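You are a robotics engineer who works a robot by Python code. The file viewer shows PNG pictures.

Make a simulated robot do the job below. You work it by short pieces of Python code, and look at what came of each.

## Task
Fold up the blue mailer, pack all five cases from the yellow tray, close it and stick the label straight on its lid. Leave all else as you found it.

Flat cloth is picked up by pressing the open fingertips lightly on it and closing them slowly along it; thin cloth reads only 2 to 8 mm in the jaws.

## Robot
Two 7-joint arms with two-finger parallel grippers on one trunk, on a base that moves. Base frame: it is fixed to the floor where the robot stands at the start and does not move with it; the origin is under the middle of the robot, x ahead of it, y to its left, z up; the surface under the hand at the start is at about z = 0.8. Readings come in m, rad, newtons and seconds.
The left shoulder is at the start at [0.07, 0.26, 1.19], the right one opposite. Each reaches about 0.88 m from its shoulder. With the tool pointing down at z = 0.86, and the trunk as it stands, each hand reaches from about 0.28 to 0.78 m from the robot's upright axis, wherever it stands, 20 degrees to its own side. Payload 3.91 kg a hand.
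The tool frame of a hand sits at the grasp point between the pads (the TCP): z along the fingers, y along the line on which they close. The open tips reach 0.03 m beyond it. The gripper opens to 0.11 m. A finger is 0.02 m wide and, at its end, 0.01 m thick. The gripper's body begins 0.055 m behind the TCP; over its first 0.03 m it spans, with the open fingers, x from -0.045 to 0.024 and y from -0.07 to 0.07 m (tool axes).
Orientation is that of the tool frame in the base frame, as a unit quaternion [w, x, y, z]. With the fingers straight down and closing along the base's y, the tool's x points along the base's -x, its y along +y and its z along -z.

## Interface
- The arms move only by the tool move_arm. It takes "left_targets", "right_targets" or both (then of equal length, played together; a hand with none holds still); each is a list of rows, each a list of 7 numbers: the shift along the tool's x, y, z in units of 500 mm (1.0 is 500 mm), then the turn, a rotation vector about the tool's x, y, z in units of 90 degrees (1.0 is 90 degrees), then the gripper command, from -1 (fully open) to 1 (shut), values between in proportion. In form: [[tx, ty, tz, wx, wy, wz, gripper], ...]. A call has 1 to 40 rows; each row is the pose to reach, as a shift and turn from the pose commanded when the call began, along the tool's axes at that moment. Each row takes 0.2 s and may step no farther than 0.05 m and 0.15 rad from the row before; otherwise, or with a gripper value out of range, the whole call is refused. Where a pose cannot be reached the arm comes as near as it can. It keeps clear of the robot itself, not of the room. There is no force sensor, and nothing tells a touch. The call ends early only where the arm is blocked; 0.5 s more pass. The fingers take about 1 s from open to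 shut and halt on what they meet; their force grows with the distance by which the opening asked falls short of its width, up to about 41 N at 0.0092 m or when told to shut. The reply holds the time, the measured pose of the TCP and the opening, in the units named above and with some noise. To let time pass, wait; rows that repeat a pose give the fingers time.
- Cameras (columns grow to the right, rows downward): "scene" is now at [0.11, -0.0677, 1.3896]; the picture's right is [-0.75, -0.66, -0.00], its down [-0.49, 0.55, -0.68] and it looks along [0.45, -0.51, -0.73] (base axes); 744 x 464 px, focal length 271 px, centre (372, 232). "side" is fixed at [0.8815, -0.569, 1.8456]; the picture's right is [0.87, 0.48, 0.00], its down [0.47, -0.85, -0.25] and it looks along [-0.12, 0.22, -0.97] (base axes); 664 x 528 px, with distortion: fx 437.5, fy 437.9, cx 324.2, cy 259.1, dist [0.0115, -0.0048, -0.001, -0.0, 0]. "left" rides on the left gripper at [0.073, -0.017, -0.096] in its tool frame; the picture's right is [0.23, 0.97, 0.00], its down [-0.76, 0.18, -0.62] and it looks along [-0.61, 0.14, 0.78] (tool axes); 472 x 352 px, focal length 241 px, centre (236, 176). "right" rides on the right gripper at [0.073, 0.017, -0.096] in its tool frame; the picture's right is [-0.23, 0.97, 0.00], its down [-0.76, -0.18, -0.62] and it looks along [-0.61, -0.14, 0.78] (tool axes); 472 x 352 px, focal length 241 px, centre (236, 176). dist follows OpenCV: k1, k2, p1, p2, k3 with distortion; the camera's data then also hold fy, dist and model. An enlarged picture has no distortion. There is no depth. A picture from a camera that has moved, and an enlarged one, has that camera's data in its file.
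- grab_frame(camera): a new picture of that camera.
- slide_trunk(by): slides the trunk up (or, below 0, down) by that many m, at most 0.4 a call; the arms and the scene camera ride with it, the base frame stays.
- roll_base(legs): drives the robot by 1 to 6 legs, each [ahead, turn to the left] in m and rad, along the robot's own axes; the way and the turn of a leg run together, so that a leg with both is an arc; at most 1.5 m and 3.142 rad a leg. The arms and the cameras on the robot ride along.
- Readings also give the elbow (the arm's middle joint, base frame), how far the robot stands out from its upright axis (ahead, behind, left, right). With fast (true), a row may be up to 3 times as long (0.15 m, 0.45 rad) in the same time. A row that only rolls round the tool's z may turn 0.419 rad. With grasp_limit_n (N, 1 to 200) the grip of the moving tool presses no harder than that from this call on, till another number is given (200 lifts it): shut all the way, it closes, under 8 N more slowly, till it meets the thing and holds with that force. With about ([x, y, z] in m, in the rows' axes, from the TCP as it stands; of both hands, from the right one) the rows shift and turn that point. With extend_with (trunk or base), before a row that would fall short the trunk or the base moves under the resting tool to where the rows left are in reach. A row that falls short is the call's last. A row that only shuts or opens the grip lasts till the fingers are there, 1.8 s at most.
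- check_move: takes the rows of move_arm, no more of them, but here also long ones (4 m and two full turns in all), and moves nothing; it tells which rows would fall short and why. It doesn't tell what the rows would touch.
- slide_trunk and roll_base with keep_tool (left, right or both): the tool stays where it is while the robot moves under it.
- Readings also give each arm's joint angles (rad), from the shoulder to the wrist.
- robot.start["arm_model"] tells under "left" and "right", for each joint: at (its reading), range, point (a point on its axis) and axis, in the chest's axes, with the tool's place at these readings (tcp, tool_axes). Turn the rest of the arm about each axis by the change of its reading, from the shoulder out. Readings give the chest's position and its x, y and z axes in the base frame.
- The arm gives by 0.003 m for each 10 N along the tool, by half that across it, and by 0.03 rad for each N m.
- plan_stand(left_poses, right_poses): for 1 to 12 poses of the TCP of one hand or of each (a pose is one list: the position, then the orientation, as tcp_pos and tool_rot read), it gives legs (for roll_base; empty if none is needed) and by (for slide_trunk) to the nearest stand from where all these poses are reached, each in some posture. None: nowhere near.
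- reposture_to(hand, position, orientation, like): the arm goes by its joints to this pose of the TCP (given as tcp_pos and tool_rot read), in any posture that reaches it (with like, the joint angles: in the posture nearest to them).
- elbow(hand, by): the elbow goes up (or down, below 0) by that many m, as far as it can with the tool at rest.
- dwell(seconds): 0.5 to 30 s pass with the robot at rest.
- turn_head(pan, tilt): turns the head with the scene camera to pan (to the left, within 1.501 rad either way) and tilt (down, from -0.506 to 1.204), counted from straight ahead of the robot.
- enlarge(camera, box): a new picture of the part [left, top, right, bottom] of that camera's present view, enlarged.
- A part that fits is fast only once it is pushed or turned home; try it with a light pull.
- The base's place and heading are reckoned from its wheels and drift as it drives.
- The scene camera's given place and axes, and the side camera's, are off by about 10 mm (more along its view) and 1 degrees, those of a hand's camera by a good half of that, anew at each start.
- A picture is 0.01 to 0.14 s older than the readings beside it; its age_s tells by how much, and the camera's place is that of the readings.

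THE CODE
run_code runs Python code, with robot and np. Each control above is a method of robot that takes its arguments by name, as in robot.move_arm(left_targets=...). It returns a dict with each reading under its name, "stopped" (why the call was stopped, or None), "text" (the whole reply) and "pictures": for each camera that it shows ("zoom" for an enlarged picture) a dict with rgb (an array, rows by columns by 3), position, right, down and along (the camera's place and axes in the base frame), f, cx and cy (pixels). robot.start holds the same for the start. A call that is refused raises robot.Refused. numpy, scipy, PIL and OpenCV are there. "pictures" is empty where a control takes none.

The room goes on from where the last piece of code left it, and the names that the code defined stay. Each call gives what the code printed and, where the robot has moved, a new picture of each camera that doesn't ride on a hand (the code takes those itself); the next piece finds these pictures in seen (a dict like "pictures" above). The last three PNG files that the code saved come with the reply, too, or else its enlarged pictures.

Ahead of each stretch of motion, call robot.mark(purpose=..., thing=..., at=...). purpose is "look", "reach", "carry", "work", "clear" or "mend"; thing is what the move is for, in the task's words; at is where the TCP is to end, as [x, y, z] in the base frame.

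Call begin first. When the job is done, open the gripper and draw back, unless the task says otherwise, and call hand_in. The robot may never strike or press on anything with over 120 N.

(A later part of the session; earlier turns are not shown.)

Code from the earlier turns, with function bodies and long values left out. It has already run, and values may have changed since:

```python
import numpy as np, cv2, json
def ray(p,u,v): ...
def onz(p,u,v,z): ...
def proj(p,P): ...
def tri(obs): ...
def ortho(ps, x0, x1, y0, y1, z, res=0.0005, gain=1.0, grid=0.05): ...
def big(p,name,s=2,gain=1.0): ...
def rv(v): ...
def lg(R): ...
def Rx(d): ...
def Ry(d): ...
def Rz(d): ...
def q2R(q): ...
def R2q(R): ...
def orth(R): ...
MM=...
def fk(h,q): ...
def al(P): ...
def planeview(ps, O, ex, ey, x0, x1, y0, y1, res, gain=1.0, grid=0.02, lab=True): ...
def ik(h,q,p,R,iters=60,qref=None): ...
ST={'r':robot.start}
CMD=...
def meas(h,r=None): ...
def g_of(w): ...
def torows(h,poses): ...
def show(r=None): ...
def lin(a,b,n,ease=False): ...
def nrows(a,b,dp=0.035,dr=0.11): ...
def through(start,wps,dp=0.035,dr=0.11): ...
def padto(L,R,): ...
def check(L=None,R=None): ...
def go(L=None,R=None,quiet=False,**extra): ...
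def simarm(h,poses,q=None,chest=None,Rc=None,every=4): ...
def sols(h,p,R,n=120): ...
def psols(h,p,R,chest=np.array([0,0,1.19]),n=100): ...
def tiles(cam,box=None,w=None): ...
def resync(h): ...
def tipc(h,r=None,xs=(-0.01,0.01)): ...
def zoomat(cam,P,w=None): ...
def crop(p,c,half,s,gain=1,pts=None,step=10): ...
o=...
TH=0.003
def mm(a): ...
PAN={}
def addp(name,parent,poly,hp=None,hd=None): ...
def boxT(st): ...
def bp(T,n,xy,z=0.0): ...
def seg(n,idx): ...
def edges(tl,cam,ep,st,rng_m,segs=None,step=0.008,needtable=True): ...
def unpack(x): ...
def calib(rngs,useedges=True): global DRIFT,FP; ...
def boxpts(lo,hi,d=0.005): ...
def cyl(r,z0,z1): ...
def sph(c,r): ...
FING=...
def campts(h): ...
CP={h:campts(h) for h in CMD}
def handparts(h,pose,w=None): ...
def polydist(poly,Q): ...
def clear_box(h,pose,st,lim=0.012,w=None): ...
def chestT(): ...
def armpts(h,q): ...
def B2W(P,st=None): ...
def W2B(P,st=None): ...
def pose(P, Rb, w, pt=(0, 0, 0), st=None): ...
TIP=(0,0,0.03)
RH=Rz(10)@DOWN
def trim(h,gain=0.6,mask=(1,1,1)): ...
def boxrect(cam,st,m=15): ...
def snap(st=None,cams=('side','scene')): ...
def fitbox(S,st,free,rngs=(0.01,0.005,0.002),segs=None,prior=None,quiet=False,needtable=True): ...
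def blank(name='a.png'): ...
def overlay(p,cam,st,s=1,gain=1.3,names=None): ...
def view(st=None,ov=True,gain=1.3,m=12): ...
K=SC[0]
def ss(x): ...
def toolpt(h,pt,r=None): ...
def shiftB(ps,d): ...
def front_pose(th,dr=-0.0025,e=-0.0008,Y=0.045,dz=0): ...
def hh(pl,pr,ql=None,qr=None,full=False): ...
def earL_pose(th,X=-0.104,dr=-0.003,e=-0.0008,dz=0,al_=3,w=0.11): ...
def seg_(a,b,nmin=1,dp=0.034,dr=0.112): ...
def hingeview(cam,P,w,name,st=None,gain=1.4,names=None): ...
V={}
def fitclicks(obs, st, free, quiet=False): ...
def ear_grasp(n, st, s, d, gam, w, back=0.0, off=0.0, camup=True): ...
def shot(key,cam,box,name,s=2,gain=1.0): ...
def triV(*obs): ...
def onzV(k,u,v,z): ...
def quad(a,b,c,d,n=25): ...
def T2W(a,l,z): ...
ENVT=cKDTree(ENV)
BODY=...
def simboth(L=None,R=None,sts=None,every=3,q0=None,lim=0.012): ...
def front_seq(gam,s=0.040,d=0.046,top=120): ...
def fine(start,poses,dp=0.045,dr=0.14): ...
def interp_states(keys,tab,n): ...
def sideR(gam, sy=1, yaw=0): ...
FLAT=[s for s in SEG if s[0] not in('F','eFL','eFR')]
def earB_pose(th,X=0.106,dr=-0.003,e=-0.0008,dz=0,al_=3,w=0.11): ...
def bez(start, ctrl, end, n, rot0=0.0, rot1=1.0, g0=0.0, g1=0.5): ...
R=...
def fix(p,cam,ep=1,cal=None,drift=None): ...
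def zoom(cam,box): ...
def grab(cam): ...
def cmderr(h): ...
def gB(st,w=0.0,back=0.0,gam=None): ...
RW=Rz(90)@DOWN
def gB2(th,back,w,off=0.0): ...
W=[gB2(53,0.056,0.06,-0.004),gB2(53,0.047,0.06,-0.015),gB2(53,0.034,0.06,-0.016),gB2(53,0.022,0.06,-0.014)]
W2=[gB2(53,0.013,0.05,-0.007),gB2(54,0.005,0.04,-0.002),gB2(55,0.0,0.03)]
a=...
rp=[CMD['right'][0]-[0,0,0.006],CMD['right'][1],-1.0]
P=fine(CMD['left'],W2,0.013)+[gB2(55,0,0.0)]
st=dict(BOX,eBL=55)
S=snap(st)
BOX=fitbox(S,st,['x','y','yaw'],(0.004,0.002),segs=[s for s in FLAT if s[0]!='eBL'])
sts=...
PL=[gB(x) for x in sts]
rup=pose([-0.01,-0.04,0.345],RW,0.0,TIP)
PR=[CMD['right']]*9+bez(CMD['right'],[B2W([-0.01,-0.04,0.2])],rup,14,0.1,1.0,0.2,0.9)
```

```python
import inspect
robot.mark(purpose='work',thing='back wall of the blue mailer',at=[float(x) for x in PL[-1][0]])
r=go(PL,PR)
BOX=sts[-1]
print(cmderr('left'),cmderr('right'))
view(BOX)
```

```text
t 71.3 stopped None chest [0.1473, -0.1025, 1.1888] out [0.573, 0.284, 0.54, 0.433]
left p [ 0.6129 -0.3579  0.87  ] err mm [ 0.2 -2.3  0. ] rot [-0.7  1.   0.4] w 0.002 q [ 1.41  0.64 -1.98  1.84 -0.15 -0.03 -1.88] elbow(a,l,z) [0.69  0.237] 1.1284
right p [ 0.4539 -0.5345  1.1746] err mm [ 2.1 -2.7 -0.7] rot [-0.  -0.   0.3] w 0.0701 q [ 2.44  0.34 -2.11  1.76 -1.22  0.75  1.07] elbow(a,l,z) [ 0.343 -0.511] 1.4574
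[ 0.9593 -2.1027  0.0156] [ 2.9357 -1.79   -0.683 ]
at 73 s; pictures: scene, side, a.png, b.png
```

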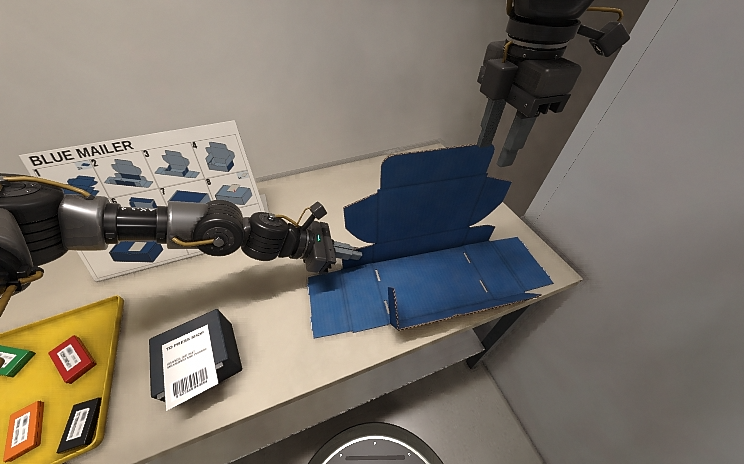

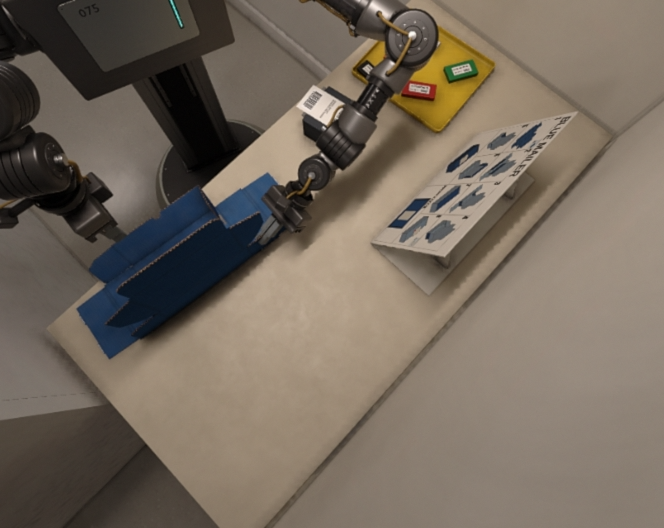

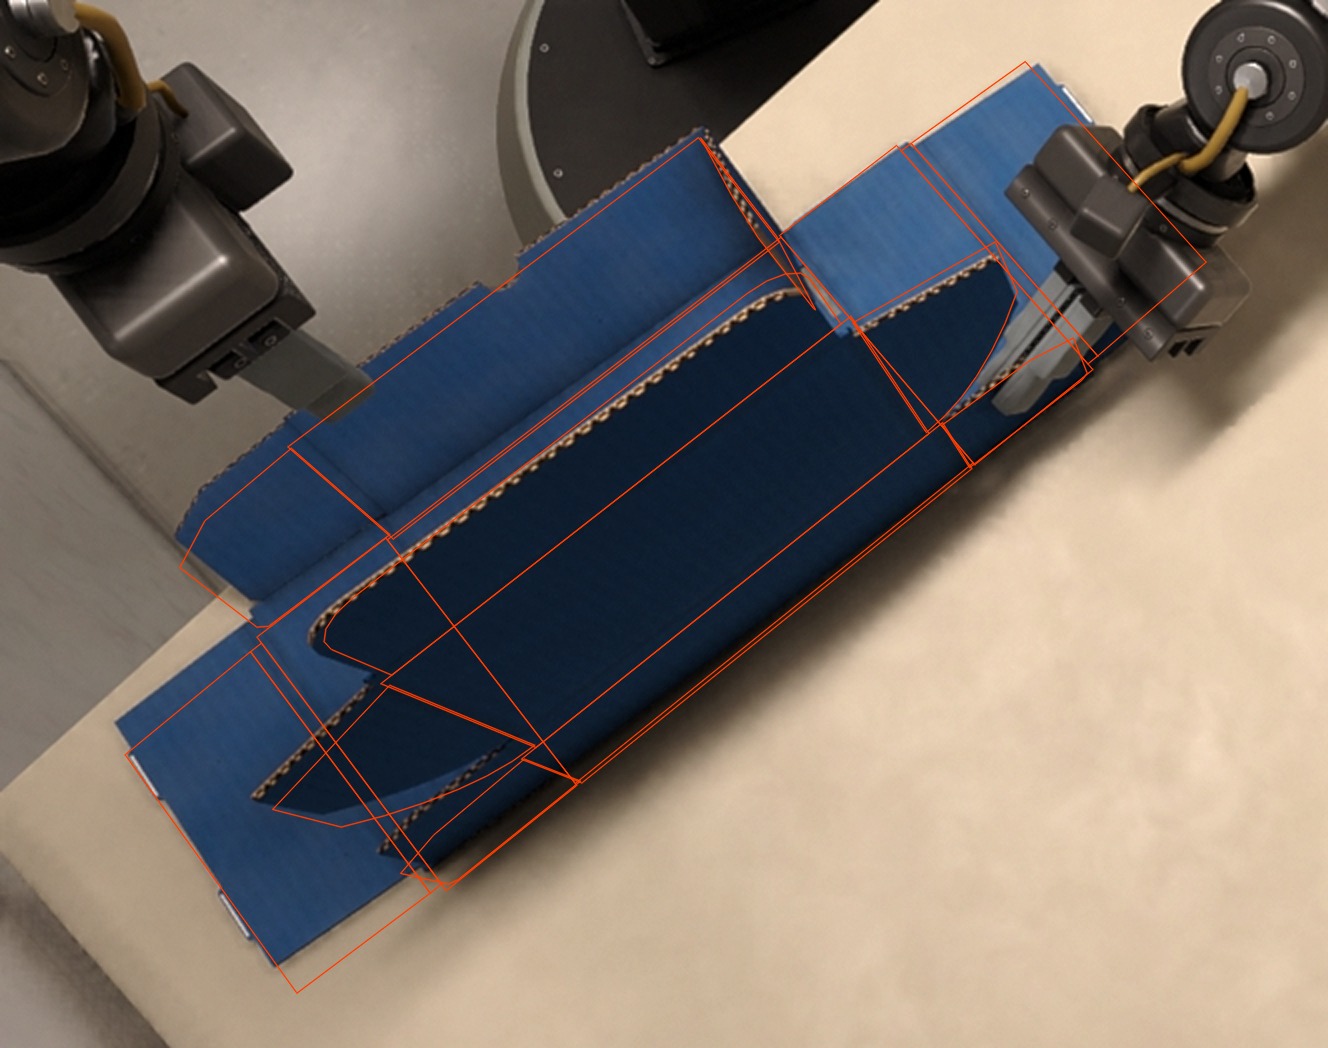

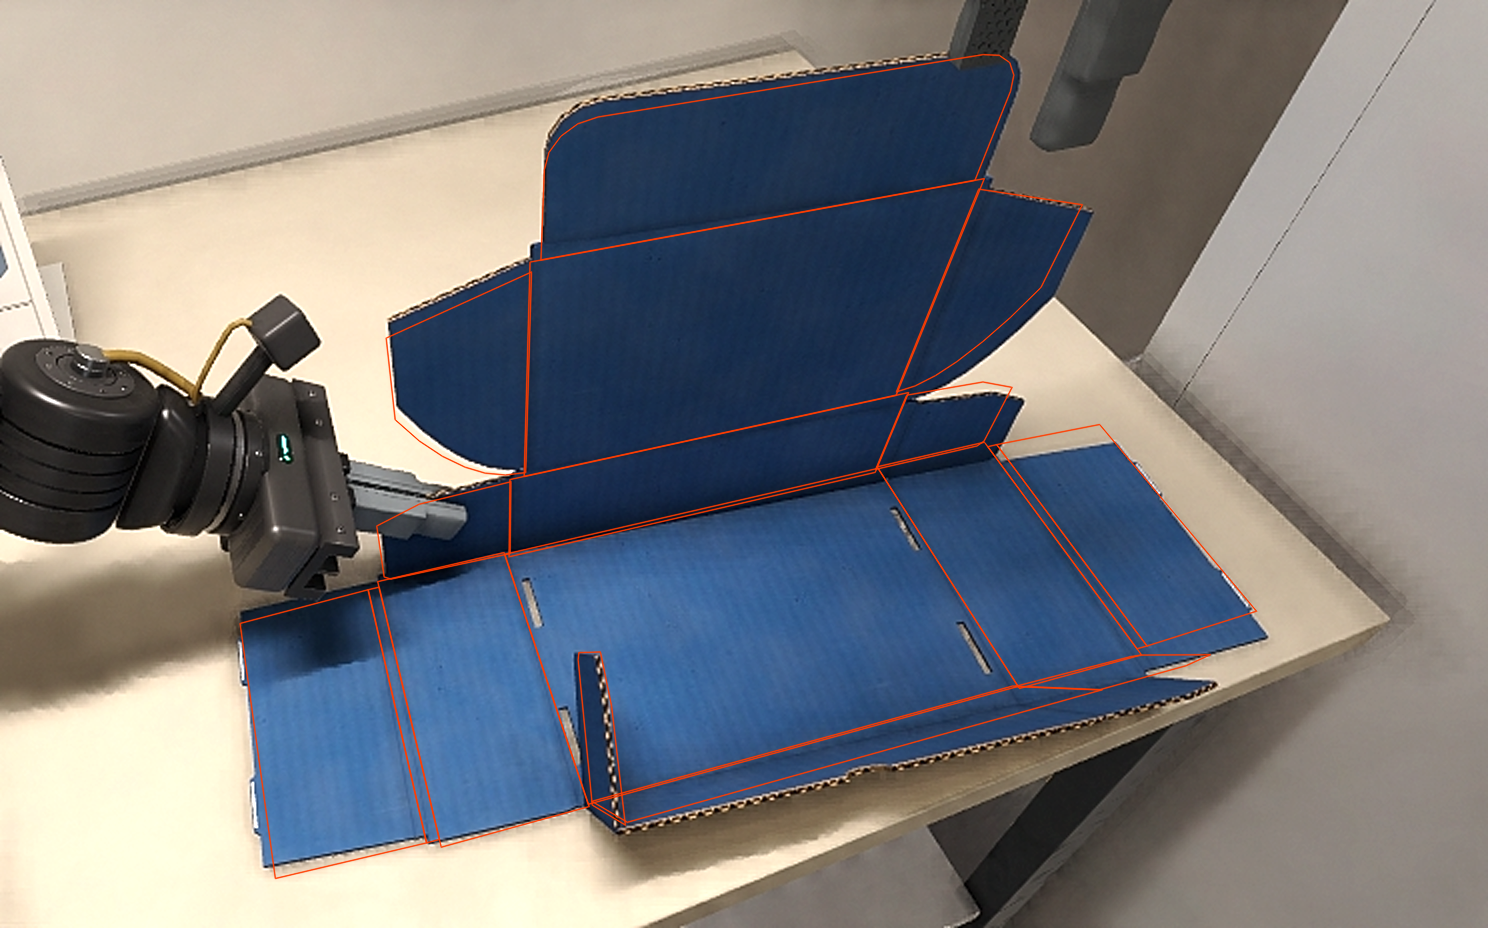

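```python
for k,v in PAN.items(): print(k,v)
print(TH,TIP,K,RH,RW,FLAT)
print(len(FING),len(BODY),type(CP))
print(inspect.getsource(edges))
S=snap(BOX)
st=fitbox(S,BOX,['x','y','yaw','B','F','eFL','lid','eFR'],rngs=(0.012,0.006,0.003,0.002))
view(st)
```

```text
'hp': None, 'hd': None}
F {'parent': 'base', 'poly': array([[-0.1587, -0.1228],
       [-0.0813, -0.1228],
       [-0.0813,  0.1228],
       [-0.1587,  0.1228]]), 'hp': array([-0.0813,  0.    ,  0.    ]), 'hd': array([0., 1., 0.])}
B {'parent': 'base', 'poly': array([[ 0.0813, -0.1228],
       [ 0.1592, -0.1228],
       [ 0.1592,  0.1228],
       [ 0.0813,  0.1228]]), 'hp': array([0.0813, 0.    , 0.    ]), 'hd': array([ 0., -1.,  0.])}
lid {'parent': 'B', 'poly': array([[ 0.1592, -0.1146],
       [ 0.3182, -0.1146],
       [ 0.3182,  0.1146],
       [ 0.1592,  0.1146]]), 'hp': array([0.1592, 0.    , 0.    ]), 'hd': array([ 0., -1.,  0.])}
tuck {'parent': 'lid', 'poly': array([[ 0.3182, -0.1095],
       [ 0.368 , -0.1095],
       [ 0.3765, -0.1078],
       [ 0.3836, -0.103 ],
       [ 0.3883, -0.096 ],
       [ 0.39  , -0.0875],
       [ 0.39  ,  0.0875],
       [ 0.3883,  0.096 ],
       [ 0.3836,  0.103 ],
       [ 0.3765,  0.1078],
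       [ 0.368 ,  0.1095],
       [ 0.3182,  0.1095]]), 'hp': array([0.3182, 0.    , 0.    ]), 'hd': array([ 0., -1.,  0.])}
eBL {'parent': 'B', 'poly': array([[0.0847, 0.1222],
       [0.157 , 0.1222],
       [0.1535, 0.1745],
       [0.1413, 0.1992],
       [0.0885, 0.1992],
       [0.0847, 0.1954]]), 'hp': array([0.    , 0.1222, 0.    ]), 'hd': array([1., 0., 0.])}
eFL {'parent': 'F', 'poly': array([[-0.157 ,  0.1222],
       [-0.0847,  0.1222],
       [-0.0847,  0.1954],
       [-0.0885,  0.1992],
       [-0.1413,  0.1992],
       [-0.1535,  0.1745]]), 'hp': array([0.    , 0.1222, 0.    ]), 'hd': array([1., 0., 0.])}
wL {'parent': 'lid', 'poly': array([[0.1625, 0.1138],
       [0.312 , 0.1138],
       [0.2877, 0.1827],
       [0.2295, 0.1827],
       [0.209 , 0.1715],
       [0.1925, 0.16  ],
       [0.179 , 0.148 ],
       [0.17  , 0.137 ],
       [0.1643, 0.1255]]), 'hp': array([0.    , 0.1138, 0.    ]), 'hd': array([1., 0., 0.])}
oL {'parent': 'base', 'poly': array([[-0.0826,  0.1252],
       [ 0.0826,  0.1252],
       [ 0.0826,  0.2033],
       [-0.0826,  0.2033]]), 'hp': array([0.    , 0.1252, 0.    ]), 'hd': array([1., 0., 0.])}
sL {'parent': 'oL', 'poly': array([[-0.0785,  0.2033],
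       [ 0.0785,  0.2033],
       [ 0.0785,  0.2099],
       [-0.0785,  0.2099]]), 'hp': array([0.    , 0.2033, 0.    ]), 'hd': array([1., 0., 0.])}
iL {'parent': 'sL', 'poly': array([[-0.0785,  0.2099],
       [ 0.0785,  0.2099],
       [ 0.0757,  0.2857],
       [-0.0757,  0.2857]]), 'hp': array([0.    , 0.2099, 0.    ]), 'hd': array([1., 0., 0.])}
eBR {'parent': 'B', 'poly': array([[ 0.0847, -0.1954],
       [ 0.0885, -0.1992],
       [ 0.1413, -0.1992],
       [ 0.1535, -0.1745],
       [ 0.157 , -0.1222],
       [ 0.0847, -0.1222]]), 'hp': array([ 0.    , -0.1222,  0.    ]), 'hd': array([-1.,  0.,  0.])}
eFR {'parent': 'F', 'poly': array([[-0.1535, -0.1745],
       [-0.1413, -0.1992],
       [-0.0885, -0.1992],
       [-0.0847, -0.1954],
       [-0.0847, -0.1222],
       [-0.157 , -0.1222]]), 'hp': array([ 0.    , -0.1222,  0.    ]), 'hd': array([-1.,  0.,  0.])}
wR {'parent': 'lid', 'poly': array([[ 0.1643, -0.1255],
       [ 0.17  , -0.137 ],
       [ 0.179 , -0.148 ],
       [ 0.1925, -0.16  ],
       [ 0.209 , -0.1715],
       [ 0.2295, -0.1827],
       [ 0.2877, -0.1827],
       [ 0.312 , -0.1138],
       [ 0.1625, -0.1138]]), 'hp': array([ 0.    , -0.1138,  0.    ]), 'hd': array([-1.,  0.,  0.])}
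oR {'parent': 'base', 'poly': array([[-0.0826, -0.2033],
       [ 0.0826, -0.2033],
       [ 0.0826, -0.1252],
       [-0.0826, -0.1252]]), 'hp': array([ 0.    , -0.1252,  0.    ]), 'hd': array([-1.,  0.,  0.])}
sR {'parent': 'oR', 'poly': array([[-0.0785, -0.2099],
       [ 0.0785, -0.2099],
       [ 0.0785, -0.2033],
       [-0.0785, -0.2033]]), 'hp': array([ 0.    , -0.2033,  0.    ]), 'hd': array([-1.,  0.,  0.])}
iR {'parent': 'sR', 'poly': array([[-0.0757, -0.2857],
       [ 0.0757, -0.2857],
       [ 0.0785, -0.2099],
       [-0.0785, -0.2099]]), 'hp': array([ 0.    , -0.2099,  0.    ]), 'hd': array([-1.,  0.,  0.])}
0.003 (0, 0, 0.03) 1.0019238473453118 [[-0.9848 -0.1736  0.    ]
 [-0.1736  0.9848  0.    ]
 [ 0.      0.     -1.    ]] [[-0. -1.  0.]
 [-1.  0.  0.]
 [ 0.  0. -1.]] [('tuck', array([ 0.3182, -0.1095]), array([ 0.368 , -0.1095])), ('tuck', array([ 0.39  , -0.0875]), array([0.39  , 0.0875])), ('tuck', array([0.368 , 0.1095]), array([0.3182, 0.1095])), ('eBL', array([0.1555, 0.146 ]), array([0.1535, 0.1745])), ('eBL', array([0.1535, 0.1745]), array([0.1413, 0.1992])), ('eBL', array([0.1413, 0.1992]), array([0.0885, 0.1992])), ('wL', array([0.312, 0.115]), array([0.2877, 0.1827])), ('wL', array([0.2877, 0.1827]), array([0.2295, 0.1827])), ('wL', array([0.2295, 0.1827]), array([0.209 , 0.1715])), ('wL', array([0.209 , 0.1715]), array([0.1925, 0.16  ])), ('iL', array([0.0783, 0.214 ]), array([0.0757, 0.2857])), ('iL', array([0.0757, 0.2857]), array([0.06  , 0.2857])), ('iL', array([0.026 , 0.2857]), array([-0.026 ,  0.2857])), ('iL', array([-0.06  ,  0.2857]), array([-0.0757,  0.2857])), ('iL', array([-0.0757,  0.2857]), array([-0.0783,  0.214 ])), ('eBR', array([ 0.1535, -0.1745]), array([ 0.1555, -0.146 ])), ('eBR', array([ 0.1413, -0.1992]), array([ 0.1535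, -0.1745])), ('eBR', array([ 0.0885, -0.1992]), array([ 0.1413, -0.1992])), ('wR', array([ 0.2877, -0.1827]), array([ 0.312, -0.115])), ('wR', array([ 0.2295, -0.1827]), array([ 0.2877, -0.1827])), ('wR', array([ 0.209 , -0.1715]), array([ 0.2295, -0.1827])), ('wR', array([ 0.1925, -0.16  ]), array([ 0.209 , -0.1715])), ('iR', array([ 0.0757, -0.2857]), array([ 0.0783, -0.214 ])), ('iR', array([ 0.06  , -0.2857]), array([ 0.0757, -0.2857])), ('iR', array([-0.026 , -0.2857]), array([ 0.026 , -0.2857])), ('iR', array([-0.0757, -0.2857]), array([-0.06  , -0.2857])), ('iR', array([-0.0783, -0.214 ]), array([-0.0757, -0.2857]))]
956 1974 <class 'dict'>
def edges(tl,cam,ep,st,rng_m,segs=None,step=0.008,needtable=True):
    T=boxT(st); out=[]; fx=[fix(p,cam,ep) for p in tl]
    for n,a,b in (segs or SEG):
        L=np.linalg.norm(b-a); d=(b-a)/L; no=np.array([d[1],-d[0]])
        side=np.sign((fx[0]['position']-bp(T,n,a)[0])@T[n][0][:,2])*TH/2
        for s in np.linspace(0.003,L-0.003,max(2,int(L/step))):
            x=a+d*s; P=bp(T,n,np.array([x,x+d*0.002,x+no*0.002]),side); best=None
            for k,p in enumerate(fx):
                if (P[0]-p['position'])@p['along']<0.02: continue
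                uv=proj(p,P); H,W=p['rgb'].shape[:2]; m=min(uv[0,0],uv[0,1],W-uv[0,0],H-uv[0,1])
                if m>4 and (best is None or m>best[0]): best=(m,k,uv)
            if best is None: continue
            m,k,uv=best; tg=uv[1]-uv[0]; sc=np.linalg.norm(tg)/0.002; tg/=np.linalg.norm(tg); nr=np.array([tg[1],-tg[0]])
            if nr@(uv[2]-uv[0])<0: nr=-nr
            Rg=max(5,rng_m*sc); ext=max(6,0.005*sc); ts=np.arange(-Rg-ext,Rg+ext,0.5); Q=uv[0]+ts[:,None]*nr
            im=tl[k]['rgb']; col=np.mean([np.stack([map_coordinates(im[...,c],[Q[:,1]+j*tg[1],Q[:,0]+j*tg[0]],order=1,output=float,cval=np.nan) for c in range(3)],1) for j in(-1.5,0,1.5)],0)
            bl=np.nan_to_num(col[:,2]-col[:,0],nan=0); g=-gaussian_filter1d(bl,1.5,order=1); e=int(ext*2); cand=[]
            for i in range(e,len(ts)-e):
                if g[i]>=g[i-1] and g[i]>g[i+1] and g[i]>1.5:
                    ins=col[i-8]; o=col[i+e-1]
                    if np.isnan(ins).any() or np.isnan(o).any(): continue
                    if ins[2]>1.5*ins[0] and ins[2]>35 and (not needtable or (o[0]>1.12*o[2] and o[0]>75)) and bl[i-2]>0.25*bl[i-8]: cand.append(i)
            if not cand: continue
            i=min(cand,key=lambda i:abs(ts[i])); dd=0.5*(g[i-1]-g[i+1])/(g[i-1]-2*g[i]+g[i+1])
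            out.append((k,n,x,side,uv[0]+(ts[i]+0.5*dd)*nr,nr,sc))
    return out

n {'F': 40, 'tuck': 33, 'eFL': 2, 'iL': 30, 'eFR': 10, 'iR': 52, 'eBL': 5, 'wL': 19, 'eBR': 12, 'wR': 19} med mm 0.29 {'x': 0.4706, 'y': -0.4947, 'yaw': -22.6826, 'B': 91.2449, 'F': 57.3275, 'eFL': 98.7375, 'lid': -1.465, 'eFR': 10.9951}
at 75 s; pictures: a.png, b.png
```

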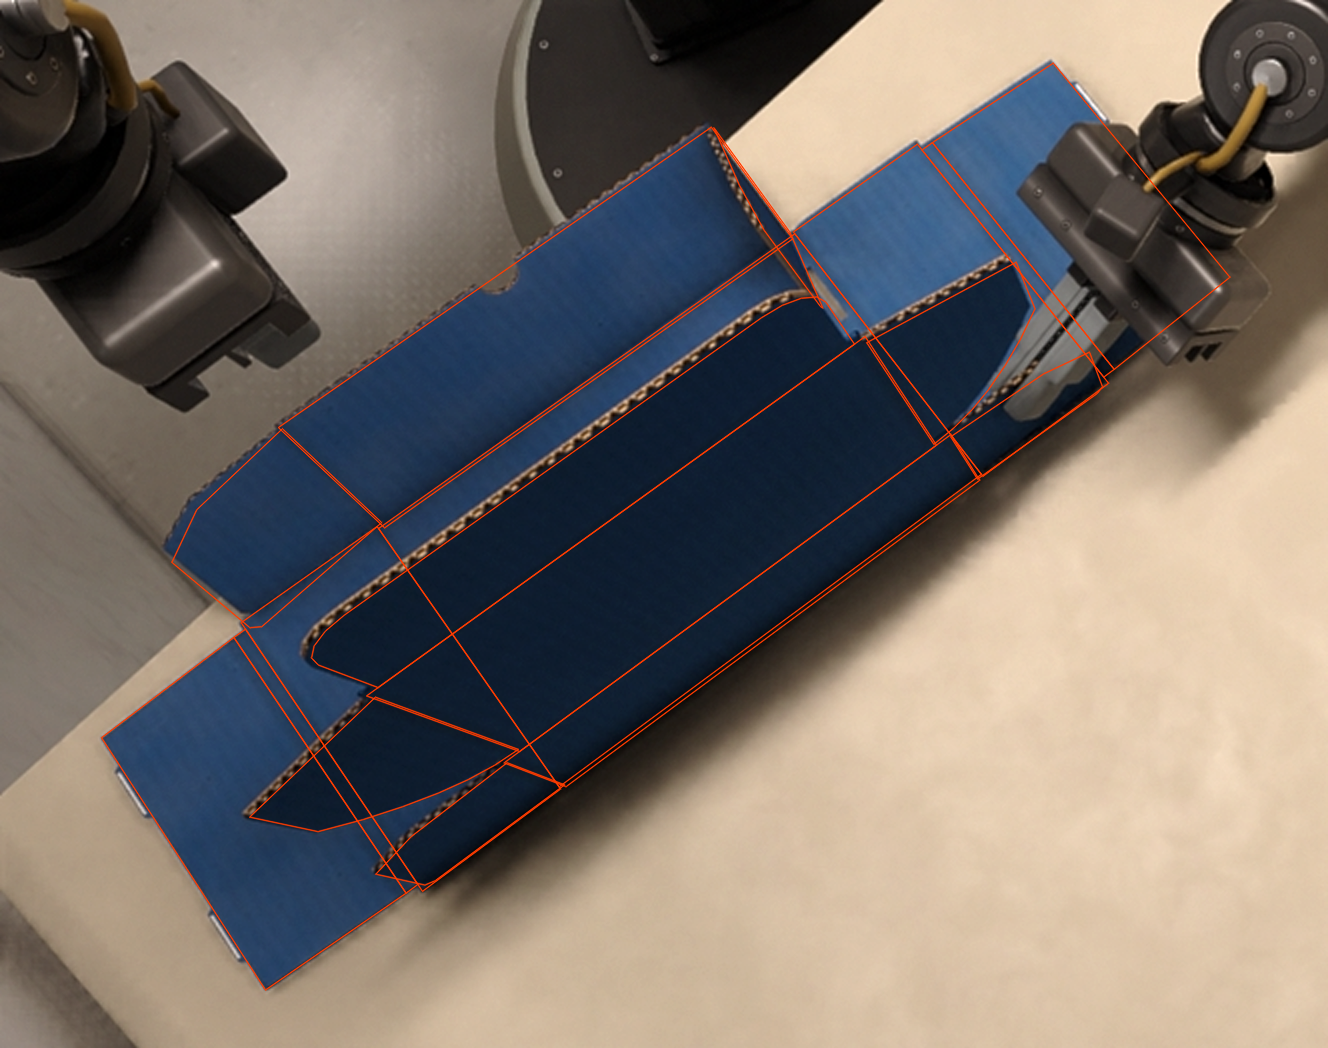

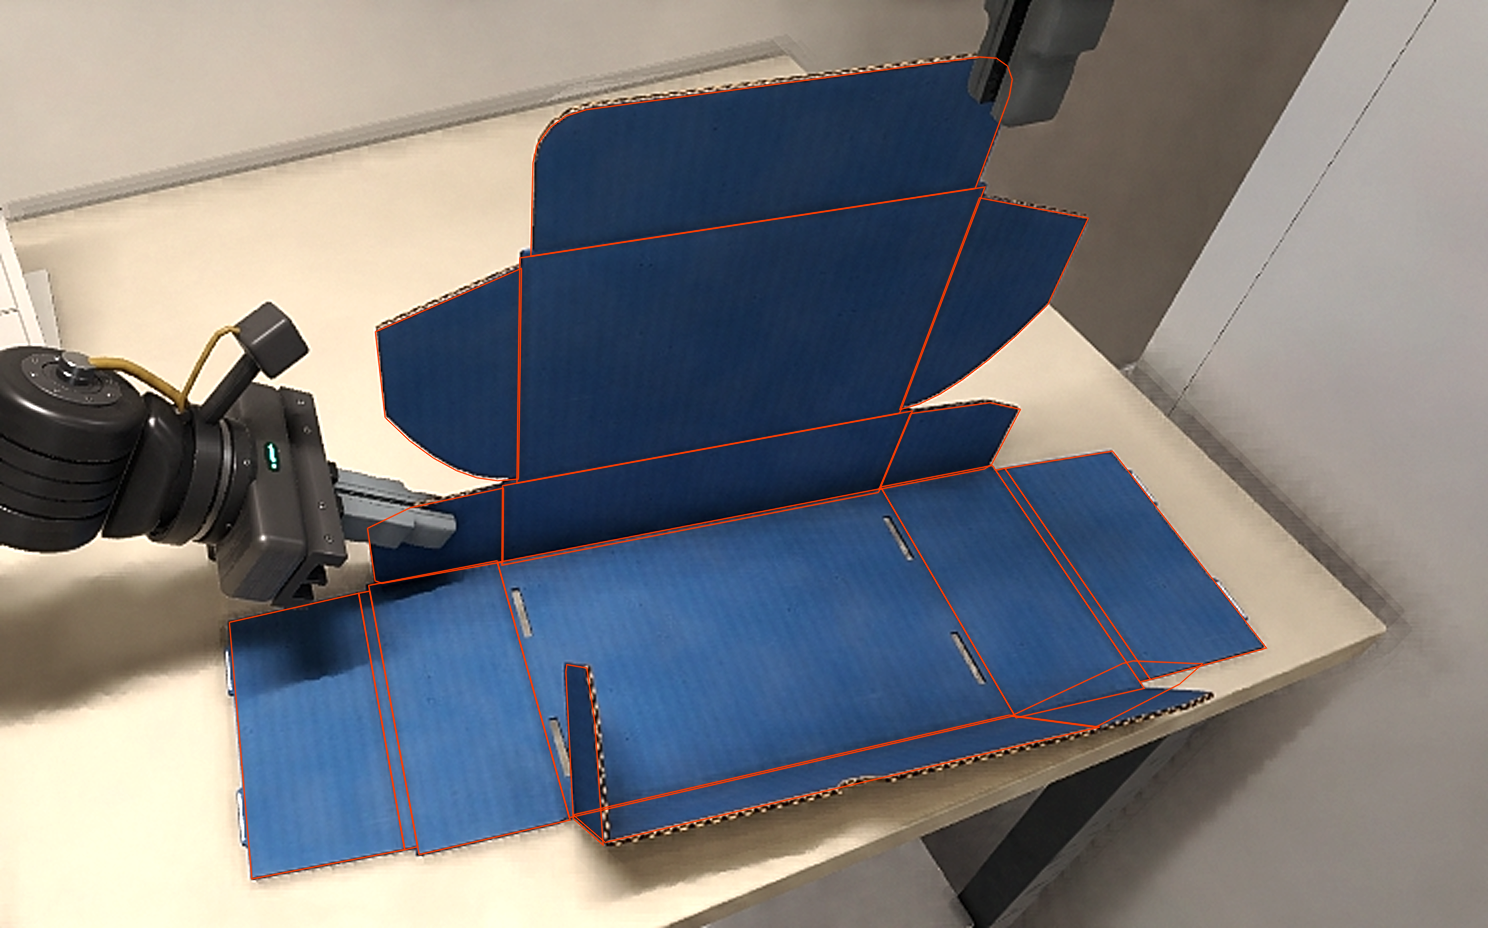

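```python
BOX=dict(st,eFR=0,lid=-1.5,eBL=1.5)
def rd(n=6):
    out=[]
    for i in range(n):
        r=robot.grab_frame(camera='left')
        p,R=meas('left',r); out.append(np.r_[r['t'],Rz(BOX['yaw']).T@(p-CMD['left'][0])*1e3,np.degrees(Rz(BOX['yaw']).T@lg(R@CMD['left'][1].T))])
    return np.array(out),r
o,r=rd(); print(np.round(o,2)); print(r['text'][:1500])
p,R=meas('left'); print(np.degrees(Rz(BOX['yaw']).T@lg(R@CMD['left'][1].T)))
```

```text
Traceback (most recent call last):
  File "code64", line 8, in <module>
    o,r=rd(); print(np.round(o,2)); print(r['text'][:1500])
        ~~^^
  File "code64", line 6, in rd
    p,R=meas('left',r); out.append(np.r_[r['t'],Rz(BOX['yaw']).T@(p-CMD['left'][0])*1e3,np.degrees(Rz(BOX['yaw']).T@lg(R@CMD['left'][1].T))])
        ~~~~^^^^^^^^^^
  File "code9", line 22, in meas
    r=r or ST['r']; return np.array(r[h+'_tcp_pos']),q2R(r[h+'_tool_rot'])
                                    ~^^^^^^^^^^^^^^
KeyError: 'left_tcp_pos'
at 75 s; pictures: none, as the robot has not moved
```

```python
BH=dict(sts[-1])   # frame in which the hand holds the ear
ss_=[dict(BH,B=b,eBL=-1-1*(b-92)/48) for b in 92+48*np.array([0.09,0.22,0.36,0.5,0.64,0.77,0.88,0.96,1.0])]
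PL=[gB(s) for s in ss_]
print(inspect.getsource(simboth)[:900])
simboth(PL,None,ss_,every=1)
check(PL)
```

```text
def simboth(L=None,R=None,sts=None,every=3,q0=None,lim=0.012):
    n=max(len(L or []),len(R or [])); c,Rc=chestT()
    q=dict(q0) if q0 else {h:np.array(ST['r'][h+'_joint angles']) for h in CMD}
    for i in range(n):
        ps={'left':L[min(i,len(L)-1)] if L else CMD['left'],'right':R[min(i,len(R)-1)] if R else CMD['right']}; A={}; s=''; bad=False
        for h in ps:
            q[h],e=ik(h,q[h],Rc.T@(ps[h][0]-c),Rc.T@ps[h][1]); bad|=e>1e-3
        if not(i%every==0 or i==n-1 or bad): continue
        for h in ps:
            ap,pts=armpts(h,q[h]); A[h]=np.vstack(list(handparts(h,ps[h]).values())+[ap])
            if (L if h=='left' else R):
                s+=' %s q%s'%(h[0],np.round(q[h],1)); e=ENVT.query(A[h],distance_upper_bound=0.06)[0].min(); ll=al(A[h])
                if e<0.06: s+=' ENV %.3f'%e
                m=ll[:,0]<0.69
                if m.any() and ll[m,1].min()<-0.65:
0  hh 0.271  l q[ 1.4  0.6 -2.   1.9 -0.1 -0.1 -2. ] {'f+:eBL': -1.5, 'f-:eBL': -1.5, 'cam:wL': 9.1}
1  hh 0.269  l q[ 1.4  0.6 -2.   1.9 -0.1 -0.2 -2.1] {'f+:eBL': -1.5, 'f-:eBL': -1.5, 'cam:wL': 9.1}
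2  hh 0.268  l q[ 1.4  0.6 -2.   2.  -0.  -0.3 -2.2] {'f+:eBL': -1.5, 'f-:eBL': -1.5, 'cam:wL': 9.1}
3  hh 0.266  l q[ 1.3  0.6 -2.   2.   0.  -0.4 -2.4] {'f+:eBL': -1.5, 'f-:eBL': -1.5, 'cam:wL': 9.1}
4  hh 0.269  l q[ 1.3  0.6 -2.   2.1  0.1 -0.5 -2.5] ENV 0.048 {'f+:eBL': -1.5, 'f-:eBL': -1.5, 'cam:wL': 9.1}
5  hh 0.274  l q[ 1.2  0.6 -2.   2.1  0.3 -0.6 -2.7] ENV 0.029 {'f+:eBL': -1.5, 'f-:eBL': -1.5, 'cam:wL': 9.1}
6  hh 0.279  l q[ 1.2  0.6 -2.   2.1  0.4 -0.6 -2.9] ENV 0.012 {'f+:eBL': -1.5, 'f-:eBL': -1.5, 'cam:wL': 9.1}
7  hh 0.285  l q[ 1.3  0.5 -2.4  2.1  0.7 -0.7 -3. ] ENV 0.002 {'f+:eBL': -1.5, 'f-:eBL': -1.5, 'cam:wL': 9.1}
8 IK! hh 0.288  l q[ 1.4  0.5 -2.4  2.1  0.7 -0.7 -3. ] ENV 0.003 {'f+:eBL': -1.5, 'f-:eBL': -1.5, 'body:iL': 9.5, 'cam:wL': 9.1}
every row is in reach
at 75 s; pictures: scene, side
```

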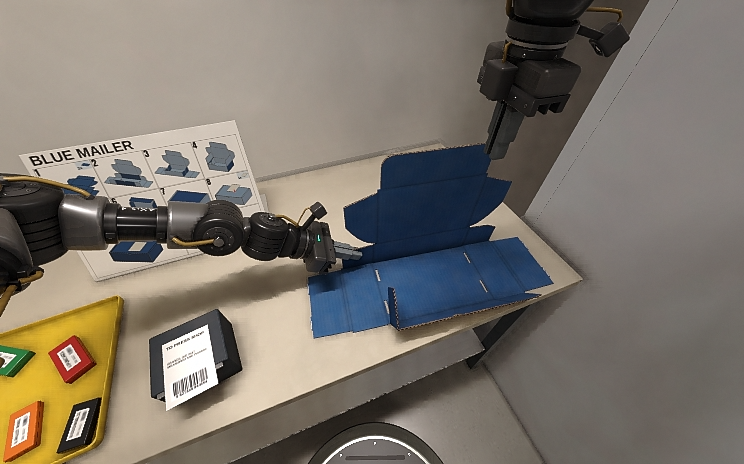

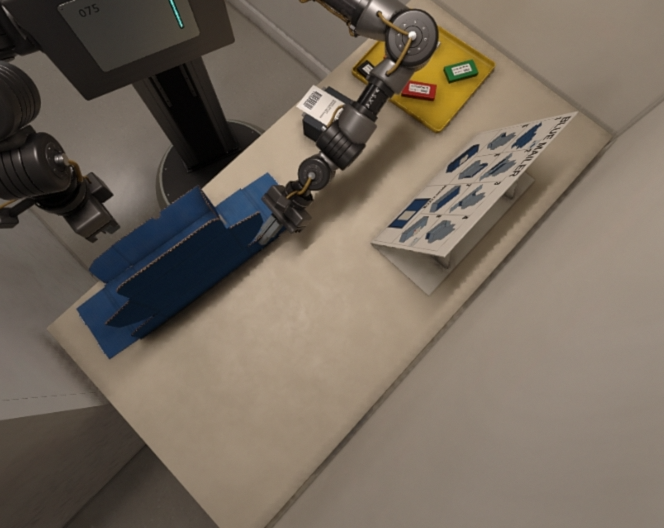

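```python
c,Rc=chestT()
print(MM['left']['rg'])
def family(h,ps,q0,n=40,step=0.05):
    c,Rc=chestT(); out=[]
    q,e=ik(h,q0,Rc.T@(ps[0]-c),Rc.T@ps[1],200)
    for sg in(-1,1):
        qq=q.copy(); prev=None
        for i in range(n):
            pc,R_,pts,axs=fk(h,qq); J=np.vstack([np.cross(axs,pc-pts).T,axs.T]); nv=np.linalg.svd(J)[2][-1]
            if prev is None: nv=nv*np.sign(nv[2])*sg
            else: nv=nv*np.sign(nv@prev)
            prev=nv; q2,e=ik(h,qq+step*nv,Rc.T@(ps[0]-c),Rc.T@ps[1])
            if e>1e-3 or (np.minimum(q2-MM[h]['rg'][:,0],MM[h]['rg'][:,1]-q2)<0.0).any() or np.linalg.norm(q2-qq)<0.3*step: break
            qq=q2; out.append((sg*(i+1),qq.copy()))
    return [x[1] for x in sorted(out+[(0,q)],key=lambda x:x[0])]
for B_ in(125,132,140):
    ps=gB(dict(BH,B=B_,eBL=-2)); print('B',B_)
    for q in family('left',ps,np.array([1.2,0.6,-2.,2.1,0.4,-0.6,-2.9]),20,0.08)[::3]:
        ap,pts=armpts('left',q); parts=handparts('left',ps)
        d=ENVT.query(ap)[0]; i=d.argmin()
        print(np.round(q,2),'elbow',np.round(al(pts[3]),2),round(pts[3][2],3),'wrist',np.round(al(pts[4]),3),round(pts[4][2],3),'arm env %.3f'%d.min(),np.round(al(ap[i]),3),round(ap[i][2],3),'hand env %.3f'%min(ENVT.query(v)[0].min() for v in parts.values()))
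```

```text
[[-1.1519  2.9671]
 [-0.4014  2.5656]
 [-2.5656  2.5656]
 [ 0.0349  2.5133]
 [-1.4661  1.4661]
 [-2.0071  2.0071]
 [-3.002   3.002 ]]
B 125
[ 1.56  0.43 -2.57  2.06  0.58 -0.59 -2.46] elbow [0.7  0.17] 1.16 wrist [0.63  0.042] 0.976 arm env 0.048 [0.634 0.068] 0.916 hand env 0.081
[ 1.5   0.5  -2.44  2.06  0.47 -0.58 -2.5 ] elbow [0.7  0.19] 1.142 wrist [0.628 0.043] 0.975 arm env 0.046 [0.632 0.069] 0.915 hand env 0.081
[ 1.42  0.57 -2.28  2.06  0.34 -0.57 -2.54] elbow [0.69 0.22] 1.117 wrist [0.627 0.044] 0.974 arm env 0.045 [0.631 0.069] 0.914 hand env 0.081
[ 1.32  0.63 -2.11  2.06  0.22 -0.56 -2.58] elbow [0.68 0.24] 1.092 wrist [0.626 0.044] 0.973 arm env 0.043 [0.63 0.07] 0.913 hand env 0.081
[ 1.21  0.67 -1.94  2.07  0.1  -0.56 -2.62] elbow [0.67 0.25] 1.067 wrist [0.625 0.045] 0.972 arm env 0.042 [0.629 0.071] 0.912 hand env 0.081
[ 1.1   0.69 -1.77  2.07 -0.01 -0.55 -2.66] elbow [0.66 0.27] 1.042 wrist [0.624 0.046] 0.97 arm env 0.041 [0.628 0.071] 0.911 hand env 0.081
[ 0.98  0.7  -1.59  2.07 -0.12 -0.56 -2.7 ] elbow [0.64 0.27] 1.016 wrist [0.624 0.046] 0.969 arm env 0.039 [0.628 0.072] 0.909 hand env 0.081
[ 0.86  0.7  -1.42  2.06 -0.23 -0.56 -2.73] elbow [0.63 0.28] 0.991 wrist [0.623 0.047] 0.968 arm env 0.038 [0.627 0.072] 0.908 hand env 0.081
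[ 0.75  0.68 -1.24  2.06 -0.34 -0.57 -2.77] elbow [0.61 0.28] 0.966 wrist [0.623 0.047] 0.966 arm env 0.036 [0.627 0.073] 0.907 hand env 0.081
[ 0.64  0.64 -1.07  2.06 -0.46 -0.58 -2.81] elbow [0.59 0.28] 0.942 wrist [0.622 0.047] 0.965 arm env 0.022 [0.583 0.218] 0.889 hand env 0.081
[ 0.54  0.59 -0.9   2.06 -0.58 -0.59 -2.85] elbow [0.57 0.27] 0.917 wrist [0.622 0.048] 0.963 arm env 0.003 [0.57  0.202] 0.875 hand env 0.081
B 132
[ 1.49  0.42 -2.57  2.07  0.72 -0.66 -2.7 ] elbow [0.7  0.17] 1.134 wrist [0.611 0.047] 0.954 arm env 0.024 [0.605 0.079] 0.898 hand env 0.071
[ 1.43  0.5  -2.44  2.07  0.61 -0.65 -2.74] elbow [0.7  0.19] 1.116 wrist [0.609 0.048] 0.953 arm env 0.023 [0.603 0.08 ] 0.897 hand env 0.071
[ 1.34  0.57 -2.27  2.08  0.48 -0.63 -2.78] elbow [0.69 0.22] 1.093 wrist [0.608 0.048] 0.952 arm env 0.022 [0.601 0.081] 0.896 hand env 0.071
[ 1.24  0.62 -2.11  2.08  0.36 -0.62 -2.82] elbow [0.68 0.24] 1.069 wrist [0.606 0.049] 0.951 arm env 0.021 [0.6   0.081] 0.895 hand env 0.071
[ 1.13  0.67 -1.94  2.08  0.24 -0.62 -2.86] elbow [0.66 0.26] 1.044 wrist [0.605 0.05 ] 0.95 arm env 0.020 [0.598 0.082] 0.893 hand env 0.071
[ 1.02  0.69 -1.76  2.08  0.13 -0.61 -2.89] elbow [0.65 0.27] 1.02 wrist [0.604 0.05 ] 0.948 arm env 0.018 [0.597 0.082] 0.892 hand env 0.071
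[ 0.9   0.7  -1.59  2.08  0.02 -0.61 -2.93] elbow [0.63 0.28] 0.996 wrist [0.603 0.05 ] 0.947 arm env 0.017 [0.596 0.083] 0.891 hand env 0.071
[ 0.78  0.69 -1.41  2.08 -0.09 -0.61 -2.97] elbow [0.61 0.28] 0.972 wrist [0.602 0.051] 0.946 arm env 0.016 [0.595 0.083] 0.89 hand env 0.071
[ 0.67  0.67 -1.25  2.08 -0.2  -0.61 -3.  ] elbow [0.59 0.28] 0.949 wrist [0.601 0.051] 0.945 arm env 0.014 [0.595 0.083] 0.888 hand env 0.071
B 140
[ 1.37  0.49 -2.4   2.06  0.66 -0.67 -2.9 ] elbow [0.69 0.19] 1.097 wrist [0.601 0.045] 0.939 arm env 0.012 [0.595 0.077] 0.883 hand env 0.059
at 75 s; pictures: none, as the robot has not moved
```

```python
def errs(h='left',r=None):
    r=r or ST['r']; p,R=meas(h,r); Y=Rz(BOX['yaw']).T
    return np.round(np.r_[r['t'],Y@(p-CMD[h][0])*1e3,np.degrees(Y@lg(R@CMD[h][1].T))],2)
def dwell(s):
    r=robot.dwell(seconds=s); ST['r']=r; return r
print(errs())
ss_=[dict(BH,B=b,eBL=-1-1*(b-92)/38) for b in 92+38*np.array([0.12,0.28,0.46,0.64,0.8,0.92,1.0])]
PL=[gB(s) for s in ss_]
robot.mark(purpose='work',thing='back wall of the blue mailer (set the crease)',at=[float(x) for x in PL[-1][0]])
r=go(PL); BH=ss_[-1]; print(errs())
for i in range(4):
    dwell(1.5); print(errs())
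BOX=dict(BOX,B=129,eBL=0)
view(BOX)
```

```text
[71.3   1.05 -2.06  0.02 -1.08  0.66  0.39]
t 78.0 stopped None chest [0.1472, -0.1027, 1.1891] out [0.558, 0.284, 0.541, 0.431]
left p [ 0.5743 -0.3429  0.8568] err mm [-0.  -1.4  1.5] rot [0.  0.3 0.7] w 0.002 q [ 1.22  0.64 -2.04  2.08  0.27 -0.62 -2.76] elbow(a,l,z) [0.673 0.244] 1.0667
right p [ 0.4541 -0.5348  1.1743] err mm [ 2.3 -3.  -1. ] rot [-0.1  0.1  0.3] w 0.0 q [ 2.44  0.33 -2.12  1.76 -1.21  0.76  1.07] elbow(a,l,z) [ 0.342 -0.509] 1.4594
[78.    0.53 -1.33  1.45 -0.09  0.25  0.74]
[79.5   0.36 -1.18  1.45 -0.03  0.39  0.63]
[81.    0.36 -1.18  1.45 -0.03  0.39  0.63]
[82.5   0.36 -1.18  1.45 -0.03  0.39  0.63]
[84.    0.36 -1.18  1.45 -0.03  0.39  0.63]
at 84 s; pictures: scene, side, a.png, b.png
```

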